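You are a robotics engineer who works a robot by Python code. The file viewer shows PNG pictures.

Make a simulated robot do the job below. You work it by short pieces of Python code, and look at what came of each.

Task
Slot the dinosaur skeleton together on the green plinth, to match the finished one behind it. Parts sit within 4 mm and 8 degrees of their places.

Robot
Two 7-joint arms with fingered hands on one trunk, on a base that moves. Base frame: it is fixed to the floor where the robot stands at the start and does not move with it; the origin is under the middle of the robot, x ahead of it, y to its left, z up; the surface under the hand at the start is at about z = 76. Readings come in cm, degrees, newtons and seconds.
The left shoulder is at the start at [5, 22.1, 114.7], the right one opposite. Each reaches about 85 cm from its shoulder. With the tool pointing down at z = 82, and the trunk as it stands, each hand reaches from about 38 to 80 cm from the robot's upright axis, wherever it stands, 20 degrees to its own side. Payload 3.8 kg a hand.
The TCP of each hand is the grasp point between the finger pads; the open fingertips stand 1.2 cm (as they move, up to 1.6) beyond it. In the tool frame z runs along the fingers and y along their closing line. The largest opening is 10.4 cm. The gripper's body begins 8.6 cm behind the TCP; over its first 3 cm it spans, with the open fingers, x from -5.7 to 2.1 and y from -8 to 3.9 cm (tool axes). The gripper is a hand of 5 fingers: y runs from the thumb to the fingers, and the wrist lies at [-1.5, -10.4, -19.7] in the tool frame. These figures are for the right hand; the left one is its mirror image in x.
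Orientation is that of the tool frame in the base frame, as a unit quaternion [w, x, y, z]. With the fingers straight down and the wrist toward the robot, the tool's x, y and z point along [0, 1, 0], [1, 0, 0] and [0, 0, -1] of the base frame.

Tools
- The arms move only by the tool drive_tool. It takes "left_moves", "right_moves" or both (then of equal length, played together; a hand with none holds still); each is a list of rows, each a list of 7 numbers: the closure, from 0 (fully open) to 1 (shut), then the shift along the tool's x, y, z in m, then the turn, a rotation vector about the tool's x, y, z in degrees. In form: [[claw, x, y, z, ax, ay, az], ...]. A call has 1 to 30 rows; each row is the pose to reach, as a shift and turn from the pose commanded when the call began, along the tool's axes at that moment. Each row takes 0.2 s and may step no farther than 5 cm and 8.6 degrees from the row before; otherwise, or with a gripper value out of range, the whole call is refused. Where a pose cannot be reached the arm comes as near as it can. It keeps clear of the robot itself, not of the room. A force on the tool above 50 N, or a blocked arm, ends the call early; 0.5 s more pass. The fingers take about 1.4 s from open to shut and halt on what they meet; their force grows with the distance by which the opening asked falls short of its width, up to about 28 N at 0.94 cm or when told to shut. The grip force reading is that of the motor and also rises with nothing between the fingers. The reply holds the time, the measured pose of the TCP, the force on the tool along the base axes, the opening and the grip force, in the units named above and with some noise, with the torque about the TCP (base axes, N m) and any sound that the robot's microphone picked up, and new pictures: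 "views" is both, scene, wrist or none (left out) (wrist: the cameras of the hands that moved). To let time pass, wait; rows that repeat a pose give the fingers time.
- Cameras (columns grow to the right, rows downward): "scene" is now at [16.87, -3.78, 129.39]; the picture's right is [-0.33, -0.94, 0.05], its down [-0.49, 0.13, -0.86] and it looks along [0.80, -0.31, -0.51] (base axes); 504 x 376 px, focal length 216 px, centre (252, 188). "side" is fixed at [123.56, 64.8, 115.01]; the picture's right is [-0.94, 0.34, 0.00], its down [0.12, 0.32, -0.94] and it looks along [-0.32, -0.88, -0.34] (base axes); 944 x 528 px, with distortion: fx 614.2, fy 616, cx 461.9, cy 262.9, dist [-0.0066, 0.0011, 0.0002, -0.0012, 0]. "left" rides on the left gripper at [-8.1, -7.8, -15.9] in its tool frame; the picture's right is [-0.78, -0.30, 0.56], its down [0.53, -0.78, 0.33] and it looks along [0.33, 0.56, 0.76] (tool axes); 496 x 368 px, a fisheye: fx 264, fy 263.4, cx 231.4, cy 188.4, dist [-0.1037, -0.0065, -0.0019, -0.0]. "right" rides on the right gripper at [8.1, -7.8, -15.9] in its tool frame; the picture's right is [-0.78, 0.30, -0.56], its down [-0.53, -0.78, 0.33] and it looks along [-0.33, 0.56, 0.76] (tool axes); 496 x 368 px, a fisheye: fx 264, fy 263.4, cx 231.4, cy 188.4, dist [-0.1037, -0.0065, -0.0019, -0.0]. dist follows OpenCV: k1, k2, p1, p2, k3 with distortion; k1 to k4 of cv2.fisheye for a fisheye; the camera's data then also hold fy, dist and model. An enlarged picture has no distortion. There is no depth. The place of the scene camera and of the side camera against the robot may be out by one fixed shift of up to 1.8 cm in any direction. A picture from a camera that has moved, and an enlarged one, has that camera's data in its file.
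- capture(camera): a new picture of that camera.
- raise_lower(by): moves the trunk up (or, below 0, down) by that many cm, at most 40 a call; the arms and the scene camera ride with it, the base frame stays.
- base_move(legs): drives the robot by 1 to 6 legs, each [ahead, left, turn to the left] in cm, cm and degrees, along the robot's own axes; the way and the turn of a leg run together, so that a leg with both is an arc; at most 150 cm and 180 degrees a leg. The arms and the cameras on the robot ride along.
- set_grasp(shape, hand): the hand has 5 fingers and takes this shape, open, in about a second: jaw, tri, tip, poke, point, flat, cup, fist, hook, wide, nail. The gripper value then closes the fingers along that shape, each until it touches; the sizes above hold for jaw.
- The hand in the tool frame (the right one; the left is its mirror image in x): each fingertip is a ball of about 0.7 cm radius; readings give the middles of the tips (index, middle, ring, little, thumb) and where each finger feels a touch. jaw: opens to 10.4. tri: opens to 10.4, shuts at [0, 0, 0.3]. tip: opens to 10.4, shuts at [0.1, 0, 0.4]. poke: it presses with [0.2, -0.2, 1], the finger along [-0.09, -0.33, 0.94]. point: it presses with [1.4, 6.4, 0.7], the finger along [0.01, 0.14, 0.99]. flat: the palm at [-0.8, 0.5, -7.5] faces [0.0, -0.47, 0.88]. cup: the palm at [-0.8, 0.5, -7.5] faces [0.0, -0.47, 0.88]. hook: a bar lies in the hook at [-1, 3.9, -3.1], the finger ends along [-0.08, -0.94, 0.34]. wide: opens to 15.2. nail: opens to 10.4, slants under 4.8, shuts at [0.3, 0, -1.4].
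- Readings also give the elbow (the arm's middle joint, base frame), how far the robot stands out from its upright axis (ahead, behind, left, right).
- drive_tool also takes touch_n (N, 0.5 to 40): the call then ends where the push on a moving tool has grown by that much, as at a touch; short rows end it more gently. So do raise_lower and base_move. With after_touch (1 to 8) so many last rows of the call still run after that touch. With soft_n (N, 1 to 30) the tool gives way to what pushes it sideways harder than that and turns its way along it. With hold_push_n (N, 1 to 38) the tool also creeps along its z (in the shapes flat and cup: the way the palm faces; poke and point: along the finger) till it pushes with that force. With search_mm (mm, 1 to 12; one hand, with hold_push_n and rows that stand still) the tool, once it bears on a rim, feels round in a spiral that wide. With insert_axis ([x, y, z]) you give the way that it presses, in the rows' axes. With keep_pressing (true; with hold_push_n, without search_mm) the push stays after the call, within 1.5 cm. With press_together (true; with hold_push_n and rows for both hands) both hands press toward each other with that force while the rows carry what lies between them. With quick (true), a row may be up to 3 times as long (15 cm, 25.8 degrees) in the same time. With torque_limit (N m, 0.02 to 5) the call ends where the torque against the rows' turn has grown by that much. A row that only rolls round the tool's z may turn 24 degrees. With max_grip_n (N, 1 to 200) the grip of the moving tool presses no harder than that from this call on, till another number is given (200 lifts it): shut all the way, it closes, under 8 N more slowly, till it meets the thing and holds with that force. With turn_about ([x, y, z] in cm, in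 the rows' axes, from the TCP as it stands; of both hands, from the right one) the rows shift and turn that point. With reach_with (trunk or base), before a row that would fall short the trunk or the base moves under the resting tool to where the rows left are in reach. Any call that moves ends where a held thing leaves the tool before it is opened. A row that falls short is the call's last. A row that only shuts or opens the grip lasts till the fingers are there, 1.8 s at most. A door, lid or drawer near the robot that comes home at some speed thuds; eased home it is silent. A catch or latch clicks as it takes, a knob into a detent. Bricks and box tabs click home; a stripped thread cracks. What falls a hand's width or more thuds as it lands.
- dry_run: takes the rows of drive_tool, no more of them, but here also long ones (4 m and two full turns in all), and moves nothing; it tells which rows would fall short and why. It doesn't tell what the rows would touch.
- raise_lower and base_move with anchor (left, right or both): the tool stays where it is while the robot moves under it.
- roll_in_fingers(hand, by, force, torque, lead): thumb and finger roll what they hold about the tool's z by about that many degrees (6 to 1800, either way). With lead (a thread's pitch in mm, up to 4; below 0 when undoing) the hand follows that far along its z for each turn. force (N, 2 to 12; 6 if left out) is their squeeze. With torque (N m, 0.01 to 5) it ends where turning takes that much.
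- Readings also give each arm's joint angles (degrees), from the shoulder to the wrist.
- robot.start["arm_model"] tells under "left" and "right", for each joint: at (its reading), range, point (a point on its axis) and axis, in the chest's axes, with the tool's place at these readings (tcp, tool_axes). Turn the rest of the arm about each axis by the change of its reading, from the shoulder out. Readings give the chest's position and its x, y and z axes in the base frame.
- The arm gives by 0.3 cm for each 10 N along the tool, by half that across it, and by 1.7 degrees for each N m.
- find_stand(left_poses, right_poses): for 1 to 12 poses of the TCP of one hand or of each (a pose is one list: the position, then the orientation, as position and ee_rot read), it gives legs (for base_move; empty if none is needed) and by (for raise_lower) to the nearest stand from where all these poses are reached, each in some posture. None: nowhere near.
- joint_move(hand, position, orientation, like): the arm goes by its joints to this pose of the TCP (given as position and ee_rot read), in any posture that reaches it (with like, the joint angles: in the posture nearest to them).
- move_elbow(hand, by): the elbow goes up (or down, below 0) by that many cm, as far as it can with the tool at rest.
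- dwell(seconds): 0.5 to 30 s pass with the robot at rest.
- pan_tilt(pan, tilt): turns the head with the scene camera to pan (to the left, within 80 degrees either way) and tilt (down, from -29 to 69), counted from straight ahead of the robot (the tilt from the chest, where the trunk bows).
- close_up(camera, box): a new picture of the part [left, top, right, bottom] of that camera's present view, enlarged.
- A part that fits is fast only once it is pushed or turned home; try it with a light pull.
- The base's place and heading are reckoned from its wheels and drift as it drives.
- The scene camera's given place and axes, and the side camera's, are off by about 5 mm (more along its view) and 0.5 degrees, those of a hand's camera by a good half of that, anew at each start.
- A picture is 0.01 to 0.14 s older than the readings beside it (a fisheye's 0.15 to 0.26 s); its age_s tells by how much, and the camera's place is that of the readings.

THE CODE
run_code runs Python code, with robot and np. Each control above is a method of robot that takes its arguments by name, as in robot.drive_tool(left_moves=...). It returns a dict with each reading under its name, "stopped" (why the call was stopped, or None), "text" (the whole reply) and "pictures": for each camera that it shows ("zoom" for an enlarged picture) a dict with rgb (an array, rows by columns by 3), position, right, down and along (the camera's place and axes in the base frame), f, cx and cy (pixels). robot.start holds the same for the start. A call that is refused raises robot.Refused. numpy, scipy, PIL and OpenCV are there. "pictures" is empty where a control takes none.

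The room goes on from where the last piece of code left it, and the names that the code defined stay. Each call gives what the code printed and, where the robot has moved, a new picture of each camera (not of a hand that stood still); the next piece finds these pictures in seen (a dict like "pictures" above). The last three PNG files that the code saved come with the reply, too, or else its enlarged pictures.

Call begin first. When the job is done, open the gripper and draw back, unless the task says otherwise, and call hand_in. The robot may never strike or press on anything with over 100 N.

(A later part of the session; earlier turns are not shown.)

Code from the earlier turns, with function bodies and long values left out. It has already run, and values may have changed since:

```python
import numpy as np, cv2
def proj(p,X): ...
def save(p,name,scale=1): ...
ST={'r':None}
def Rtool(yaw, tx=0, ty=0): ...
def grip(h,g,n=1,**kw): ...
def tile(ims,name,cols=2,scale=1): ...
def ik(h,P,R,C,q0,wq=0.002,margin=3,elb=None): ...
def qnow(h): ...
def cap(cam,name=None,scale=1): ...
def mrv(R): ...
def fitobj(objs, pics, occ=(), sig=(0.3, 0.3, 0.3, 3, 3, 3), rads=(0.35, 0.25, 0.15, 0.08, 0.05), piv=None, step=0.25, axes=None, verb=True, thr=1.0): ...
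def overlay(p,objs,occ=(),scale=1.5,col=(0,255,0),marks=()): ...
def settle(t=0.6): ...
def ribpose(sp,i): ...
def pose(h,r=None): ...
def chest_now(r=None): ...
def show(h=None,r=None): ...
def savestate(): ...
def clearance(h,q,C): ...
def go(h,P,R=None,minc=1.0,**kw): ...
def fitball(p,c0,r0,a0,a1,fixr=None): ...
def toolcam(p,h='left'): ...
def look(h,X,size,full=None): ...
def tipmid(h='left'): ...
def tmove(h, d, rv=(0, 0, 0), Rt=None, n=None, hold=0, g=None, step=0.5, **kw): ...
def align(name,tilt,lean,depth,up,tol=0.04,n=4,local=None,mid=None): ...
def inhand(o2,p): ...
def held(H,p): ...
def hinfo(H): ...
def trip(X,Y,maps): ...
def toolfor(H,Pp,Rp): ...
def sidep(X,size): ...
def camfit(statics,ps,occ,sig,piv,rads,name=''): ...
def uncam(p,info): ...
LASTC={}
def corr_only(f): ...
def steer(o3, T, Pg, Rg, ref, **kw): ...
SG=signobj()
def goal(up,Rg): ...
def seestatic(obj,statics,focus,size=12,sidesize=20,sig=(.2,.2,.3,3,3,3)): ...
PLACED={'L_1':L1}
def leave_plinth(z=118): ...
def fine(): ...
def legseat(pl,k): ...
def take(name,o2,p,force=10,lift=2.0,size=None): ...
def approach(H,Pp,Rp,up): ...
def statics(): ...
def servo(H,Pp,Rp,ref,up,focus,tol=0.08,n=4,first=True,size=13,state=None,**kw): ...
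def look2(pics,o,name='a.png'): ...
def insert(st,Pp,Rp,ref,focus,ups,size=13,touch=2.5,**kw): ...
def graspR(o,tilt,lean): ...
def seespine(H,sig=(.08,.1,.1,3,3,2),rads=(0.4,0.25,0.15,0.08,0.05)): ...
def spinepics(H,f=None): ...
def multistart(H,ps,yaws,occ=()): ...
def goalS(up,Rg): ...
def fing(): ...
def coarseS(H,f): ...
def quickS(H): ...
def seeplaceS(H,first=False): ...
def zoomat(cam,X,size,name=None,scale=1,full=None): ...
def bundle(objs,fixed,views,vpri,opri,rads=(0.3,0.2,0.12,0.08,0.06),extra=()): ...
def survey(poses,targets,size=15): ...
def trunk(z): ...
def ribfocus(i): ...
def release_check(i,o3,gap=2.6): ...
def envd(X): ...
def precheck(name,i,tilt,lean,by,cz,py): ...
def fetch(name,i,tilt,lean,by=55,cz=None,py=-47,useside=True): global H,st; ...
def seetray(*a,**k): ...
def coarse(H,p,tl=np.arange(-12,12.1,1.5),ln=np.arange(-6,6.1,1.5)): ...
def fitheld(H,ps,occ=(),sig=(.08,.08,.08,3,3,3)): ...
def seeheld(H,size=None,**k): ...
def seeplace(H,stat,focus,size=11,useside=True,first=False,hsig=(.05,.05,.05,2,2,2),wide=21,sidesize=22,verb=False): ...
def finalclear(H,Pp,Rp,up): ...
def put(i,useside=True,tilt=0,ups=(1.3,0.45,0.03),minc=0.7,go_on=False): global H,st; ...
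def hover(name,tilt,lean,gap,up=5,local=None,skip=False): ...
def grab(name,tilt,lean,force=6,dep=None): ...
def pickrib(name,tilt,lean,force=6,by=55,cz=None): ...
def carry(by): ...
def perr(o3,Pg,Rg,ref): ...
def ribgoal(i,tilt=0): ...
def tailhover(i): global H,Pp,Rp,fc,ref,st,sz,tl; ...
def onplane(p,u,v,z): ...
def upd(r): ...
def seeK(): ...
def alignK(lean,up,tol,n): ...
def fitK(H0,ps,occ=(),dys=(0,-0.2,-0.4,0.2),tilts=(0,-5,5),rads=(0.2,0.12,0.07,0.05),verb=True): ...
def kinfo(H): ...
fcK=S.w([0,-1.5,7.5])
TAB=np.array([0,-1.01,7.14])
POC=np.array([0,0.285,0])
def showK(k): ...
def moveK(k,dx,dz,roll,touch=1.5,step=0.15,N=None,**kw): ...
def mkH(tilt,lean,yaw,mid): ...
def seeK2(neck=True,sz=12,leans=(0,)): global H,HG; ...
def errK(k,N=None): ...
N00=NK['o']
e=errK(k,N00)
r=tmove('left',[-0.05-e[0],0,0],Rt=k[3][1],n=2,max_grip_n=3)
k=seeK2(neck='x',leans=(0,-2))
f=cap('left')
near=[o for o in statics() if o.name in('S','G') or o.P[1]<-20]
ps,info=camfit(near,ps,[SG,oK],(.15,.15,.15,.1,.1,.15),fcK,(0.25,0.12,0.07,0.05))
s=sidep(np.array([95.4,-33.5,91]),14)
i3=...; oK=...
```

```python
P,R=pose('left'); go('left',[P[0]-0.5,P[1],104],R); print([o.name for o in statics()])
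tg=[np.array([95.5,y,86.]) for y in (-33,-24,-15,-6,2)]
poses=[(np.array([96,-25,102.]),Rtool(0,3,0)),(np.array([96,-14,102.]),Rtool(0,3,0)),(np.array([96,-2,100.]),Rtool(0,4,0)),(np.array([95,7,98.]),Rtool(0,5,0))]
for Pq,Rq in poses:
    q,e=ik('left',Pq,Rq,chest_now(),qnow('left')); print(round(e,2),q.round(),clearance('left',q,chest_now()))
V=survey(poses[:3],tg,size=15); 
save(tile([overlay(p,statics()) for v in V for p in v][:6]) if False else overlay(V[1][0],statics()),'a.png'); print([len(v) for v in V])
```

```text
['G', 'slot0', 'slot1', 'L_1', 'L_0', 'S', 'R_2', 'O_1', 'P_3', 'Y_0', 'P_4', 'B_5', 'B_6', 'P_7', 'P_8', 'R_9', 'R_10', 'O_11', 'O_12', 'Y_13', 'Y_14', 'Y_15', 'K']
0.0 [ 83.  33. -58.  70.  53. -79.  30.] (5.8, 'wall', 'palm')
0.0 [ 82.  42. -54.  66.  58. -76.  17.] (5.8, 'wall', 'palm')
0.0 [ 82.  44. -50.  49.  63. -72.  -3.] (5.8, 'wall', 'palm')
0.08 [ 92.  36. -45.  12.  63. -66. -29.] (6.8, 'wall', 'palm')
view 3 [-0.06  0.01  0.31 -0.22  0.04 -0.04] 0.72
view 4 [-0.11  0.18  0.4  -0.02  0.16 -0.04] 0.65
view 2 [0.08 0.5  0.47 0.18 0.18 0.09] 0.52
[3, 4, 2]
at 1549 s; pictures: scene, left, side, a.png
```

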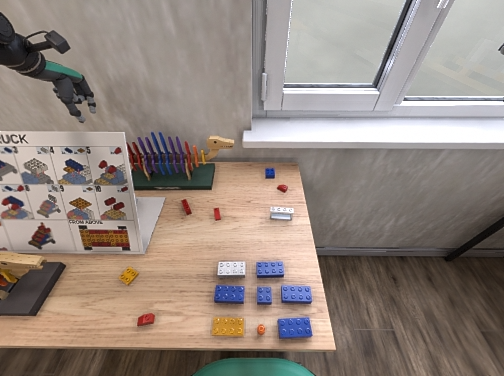

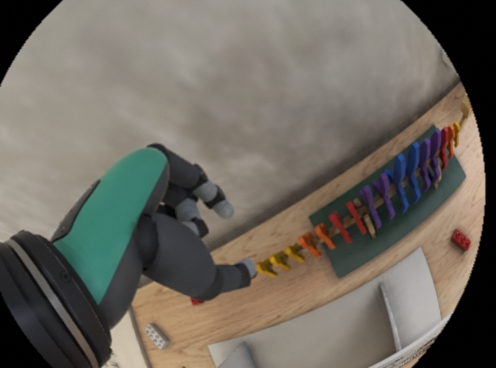

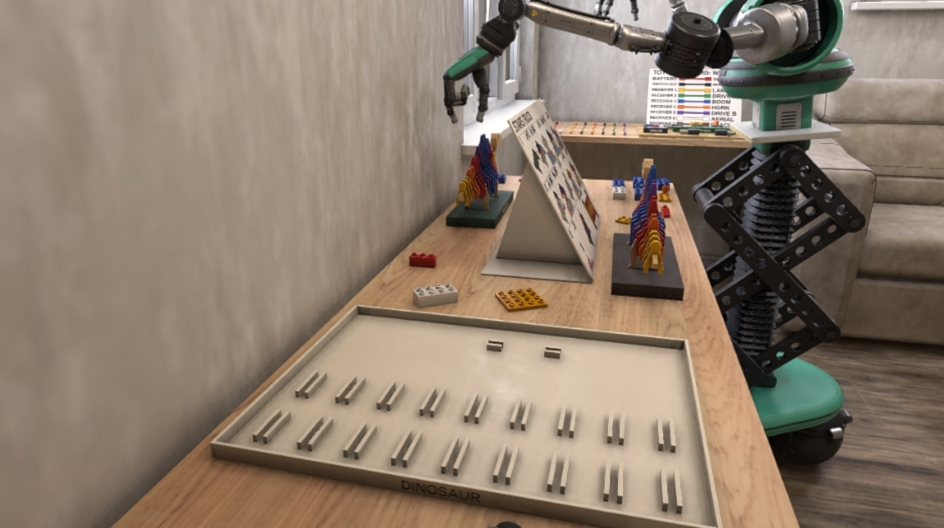

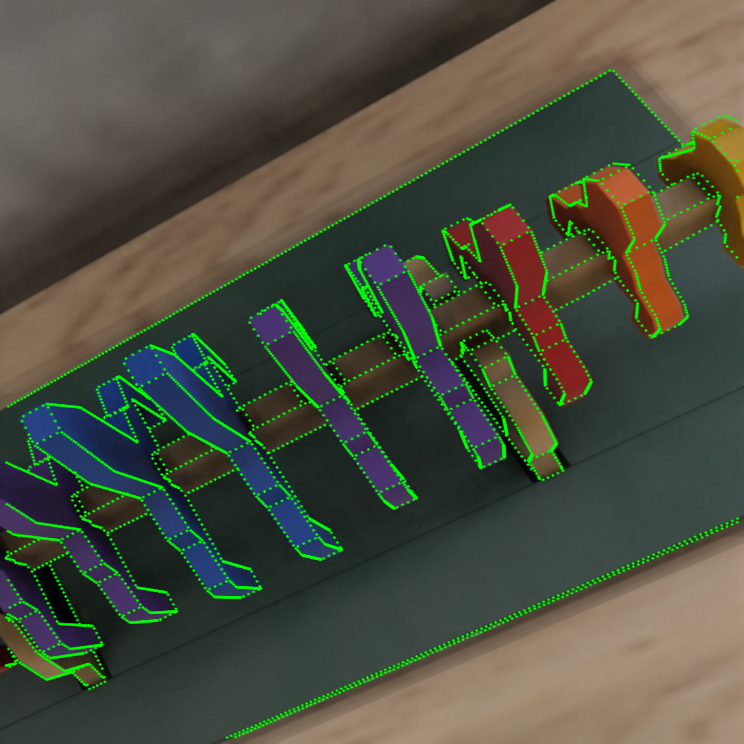

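```python
sA=sidep(np.array([95.5,-15,87.]),34); allp=[p for v in V for p in v]; FIN={}
def inview(p,X):
    u,v=proj(p,X)[0]; h,w=p['rgb'].shape[:2]; return 60<u<w-60 and 60<v<h-60
S0=PLACED['S']; oth=lambda n:[q for q in statics() if q.name!=n]+[SG]
S1,i3=fitobj(S0,allp+[sA],occ=oth('S'),sig=(.1,.1,.1,.3,1.5,.3),piv=S0.w([0,15,2]),rads=(0.2,0.12,0.07,0.05),step=0.2,verb=False)
print('spine',S1.P.round(2),mrv(S1.R).round(2),'tail',S1.w([0,38,2]).round(2),'fit %.2f'%i3['frac'])
G=[q for q in statics() if q.name=='G'][0]; print('plinth',G.P.round(2),mrv(G.R).round(2),[(q.name,q.P.round(2)) for q in statics() if q.name.startswith('slot')])
for n,o in PLACED.items():
    if n=='S': continue
    c=o.w(np.r_[0,(o.poly.min(0)+o.poly.max(0))/2]); ps=[p for p in allp if inview(p,c)]
    o1,i3=fitobj(o,ps+[sA],occ=oth(n),sig=(.15,.15,.15,3,3,3),piv=c,axes=o.R,rads=(0.25,0.15,0.08,0.05),step=0.2,verb=False); FIN[n]=o1
    if n[0] in 'YORPB':
        Pp,Rp=ribpose(S1,int(n[2:])); loc=np.r_[0,(o.poly.min(0)+o.poly.max(0))/2]; print(n,len(ps),'off',(o1.w(loc)-Pp-Rp@loc).round(2),'ang',mrv(Rp.T@o1.R).round(1),'fit %.2f'%i3['frac'])
    else: print(n,len(ps),o1.P.round(2),'in spine',S1.l(o1.P).round(2),mrv(o1.R).round(1),'fit %.2f'%i3['frac'])
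save(cv2.resize(sA['rgb'],None,fx=1.3,fy=1.3),'a.png')
```

```text
spine [ 95.43 -33.2   84.04] [-0.39  0.49 -0.36] tail [95.68  4.81 85.77] fit 0.33
plinth [ 95.5  -18.2   78.95] [0. 0. 0.] [('slot0', array([ 95.5 , -18.2 ,  78.95])), ('slot1', array([ 95.5 , -18.2 ,  78.95]))]
L_1 4 [ 95.54 -11.82  85.97] in spine [-0.04 21.37  2.08] [ 0.1 -0.2 89.6] fit 0.39
L_0 3 [ 95.52 -24.82  86.04] in spine [0.02 8.37 2.06] [ 0.3  0.1 90.1] fit 0.46
R_2 3 off [ 0.01 -0.   -0.06] ang [-0.2 -0.4 -0.3] fit 0.71
O_1 3 off [ 0.01  0.01 -0.08] ang [-0.3 -0.3 -0.2] fit 0.68
P_3 3 off [ 0.   -0.02 -0.04] ang [-0.3 -0.4  0.1] fit 0.65
Y_0 2 off [-0.    0.02 -0.07] ang [-0.1 -0.3 -0.6] fit 0.63
P_4 4 off [ 0.01 -0.01 -0.05] ang [-0.2 -0.3  0.1] fit 0.70
B_5 4 off [-0.01 -0.03 -0.03] ang [-0.4 -0.4  0.2] fit 0.83
B_6 3 off [-0.01 -0.03 -0.01] ang [-0.4 -0.4 -0. ] fit 0.89
P_7 3 off [-0.02 -0.02 -0.01] ang [-0.4 -0.4  0.7] fit 0.89
P_8 4 off [-0.01 -0.04  0.01] ang [-0.3 -0.3  0.4] fit 0.77
R_9 4 off [-0.02 -0.03  0.02] ang [-0.2 -0.5  1.1] fit 0.72
R_10 3 off [-0.02 -0.02  0.02] ang [-0.3 -0.3  0.6] fit 0.70
O_11 4 off [-0.   -0.03  0.02] ang [-0.4 -0.3 -0.2] fit 0.72
O_12 4 off [-0.02 -0.04  0.03] ang [-0.5 -0.3 -0.1] fit 0.81
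Y_13 4 off [-0.01 -0.06  0.02] ang [-0.4 -0.3  0.8] fit 0.84
Y_14 3 off [-0.01 -0.03  0.03] ang [-0.4 -0.2 -0.3] fit 0.81
Y_15 3 off [ 0.02 -0.03  0.01] ang [-0.4 -0.5  0. ] fit 0.72
K 1 [ 95.44 -34.48  89.7 ] in spine [-0.03 -1.31  5.66] [ 0.8  0.6 -0.2] fit 0.74
at 1549 s; pictures: a.png
```

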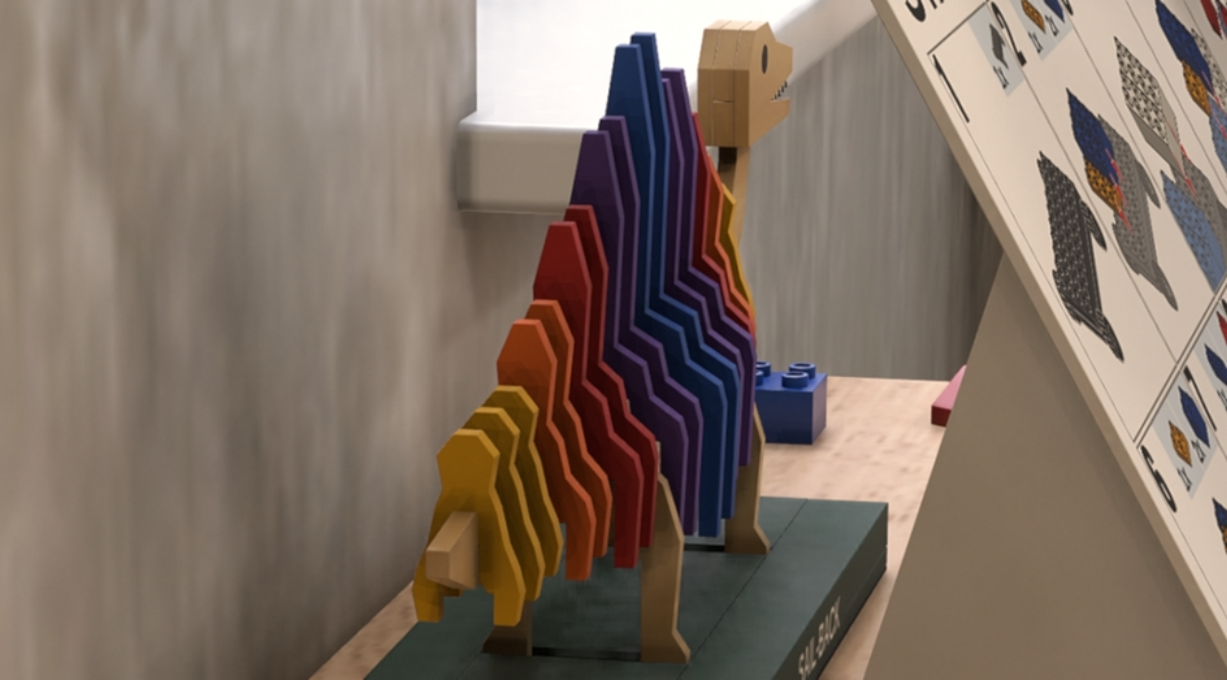

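```python
leave_plinth(117); grip('left',0.0,3,max_grip_n=200); settle(2.0); show()
f=cap('scene'); a=zoomat('scene',[95.5,-22,87],42,full=f)['rgb']
r=upd(robot.pan_tilt(pan=55,tilt=38)); f2=cap('scene'); b=zoomat('scene',[59.4,14,86],52,full=f2)['rgb']
save(np.hstack([cv2.resize(a,None,fx=1.4,fy=1.4),cv2.resize(b,None,fx=1.4,fy=1.4)]),'a.png')
s0=robot.start['pictures']['side']['rgb']; s1=robot.capture(camera='side')['pictures']['side']['rgb']; save(np.vstack([s0,s1]),'b.png')
upd(robot.pan_tilt(pan=0,tilt=40));
```

```text
left P [ 66.66 -12.29 117.14] y [ 0.82 -0.58  0.  ] z [ 0.  0. -1.] F [-0.8  0.4  0.2] gap 9.73 gf 0.0 q [ 77  94 -35 117 113 -83  -6] elb [ 33.   6. 119.]
right P [ 66.39 -78.27 121.25] y [ 0.82  0.57 -0.  ] z [-0. -0. -1.] F [-0.3 -0.4  0. ] gap 10.38 gf 0.0 q [  63   73   -5  112  102 -105    2] elb [ 41. -95. 115.]
base [ 28.44 -45.26  -0.34] chest z 117.55 t 1561.0 stopped None
at 1567 s; pictures: scene, left, side, a.png, b.png
```

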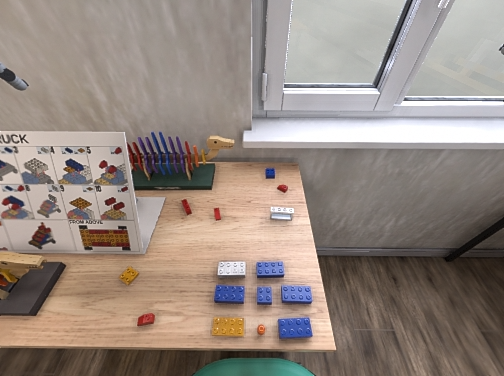

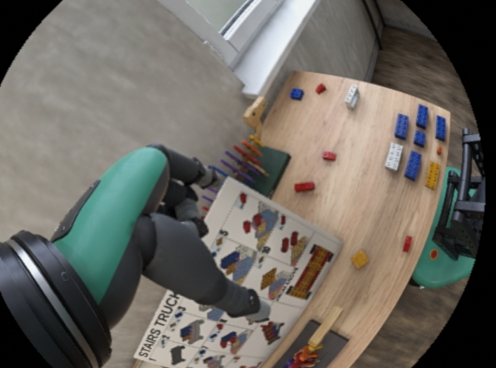

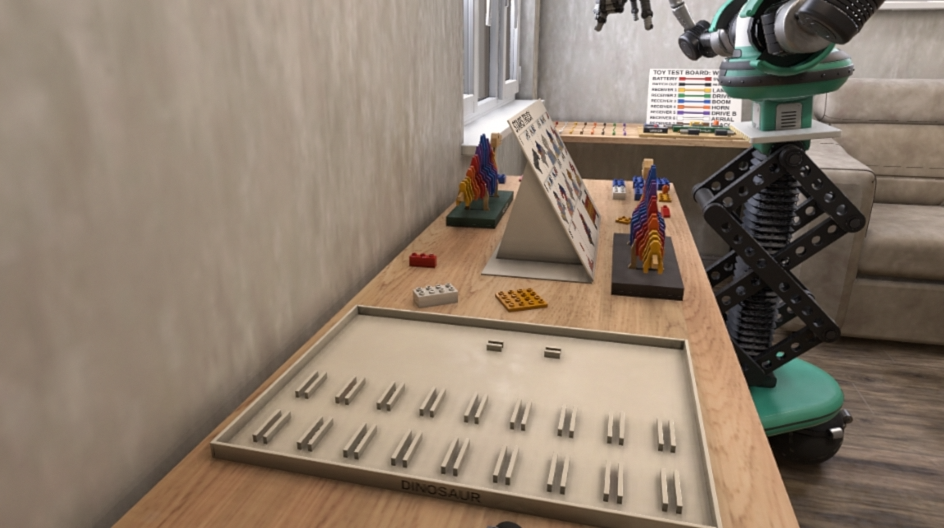

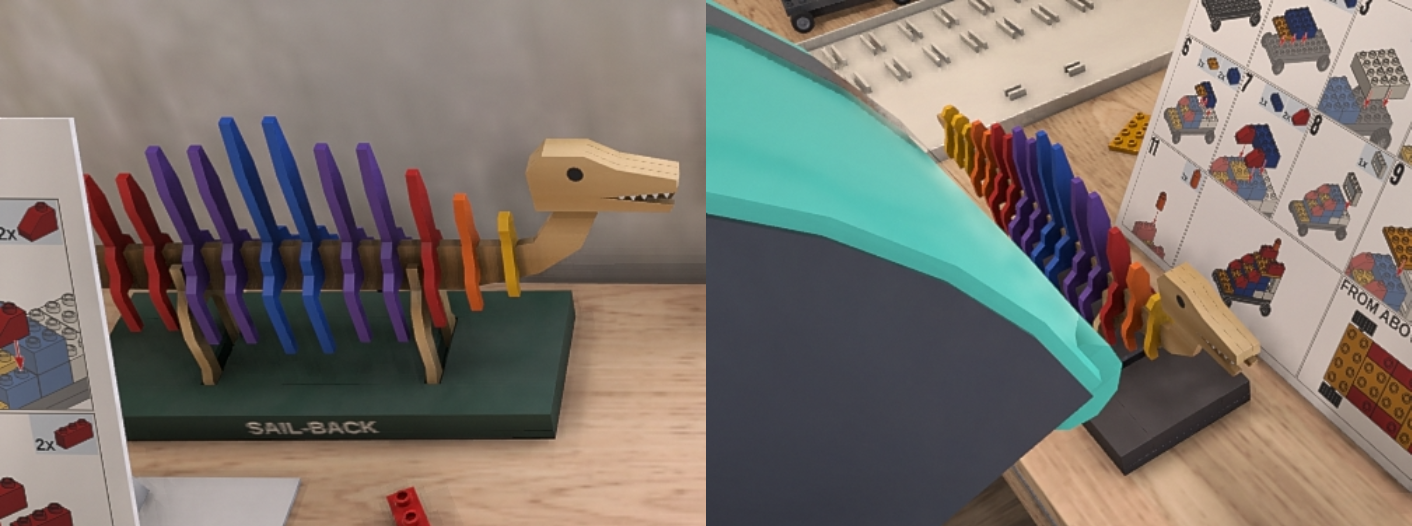

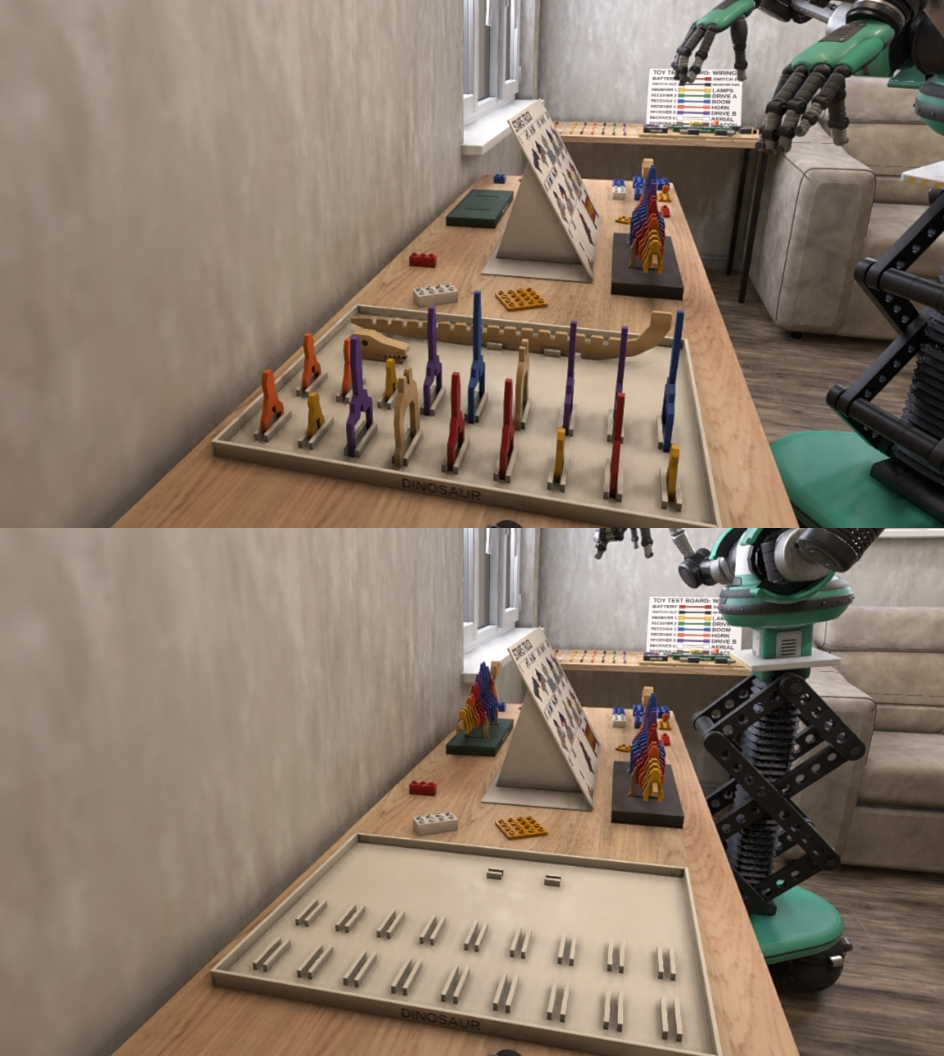

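Request:
hand_in()

```text
Handed in.
```

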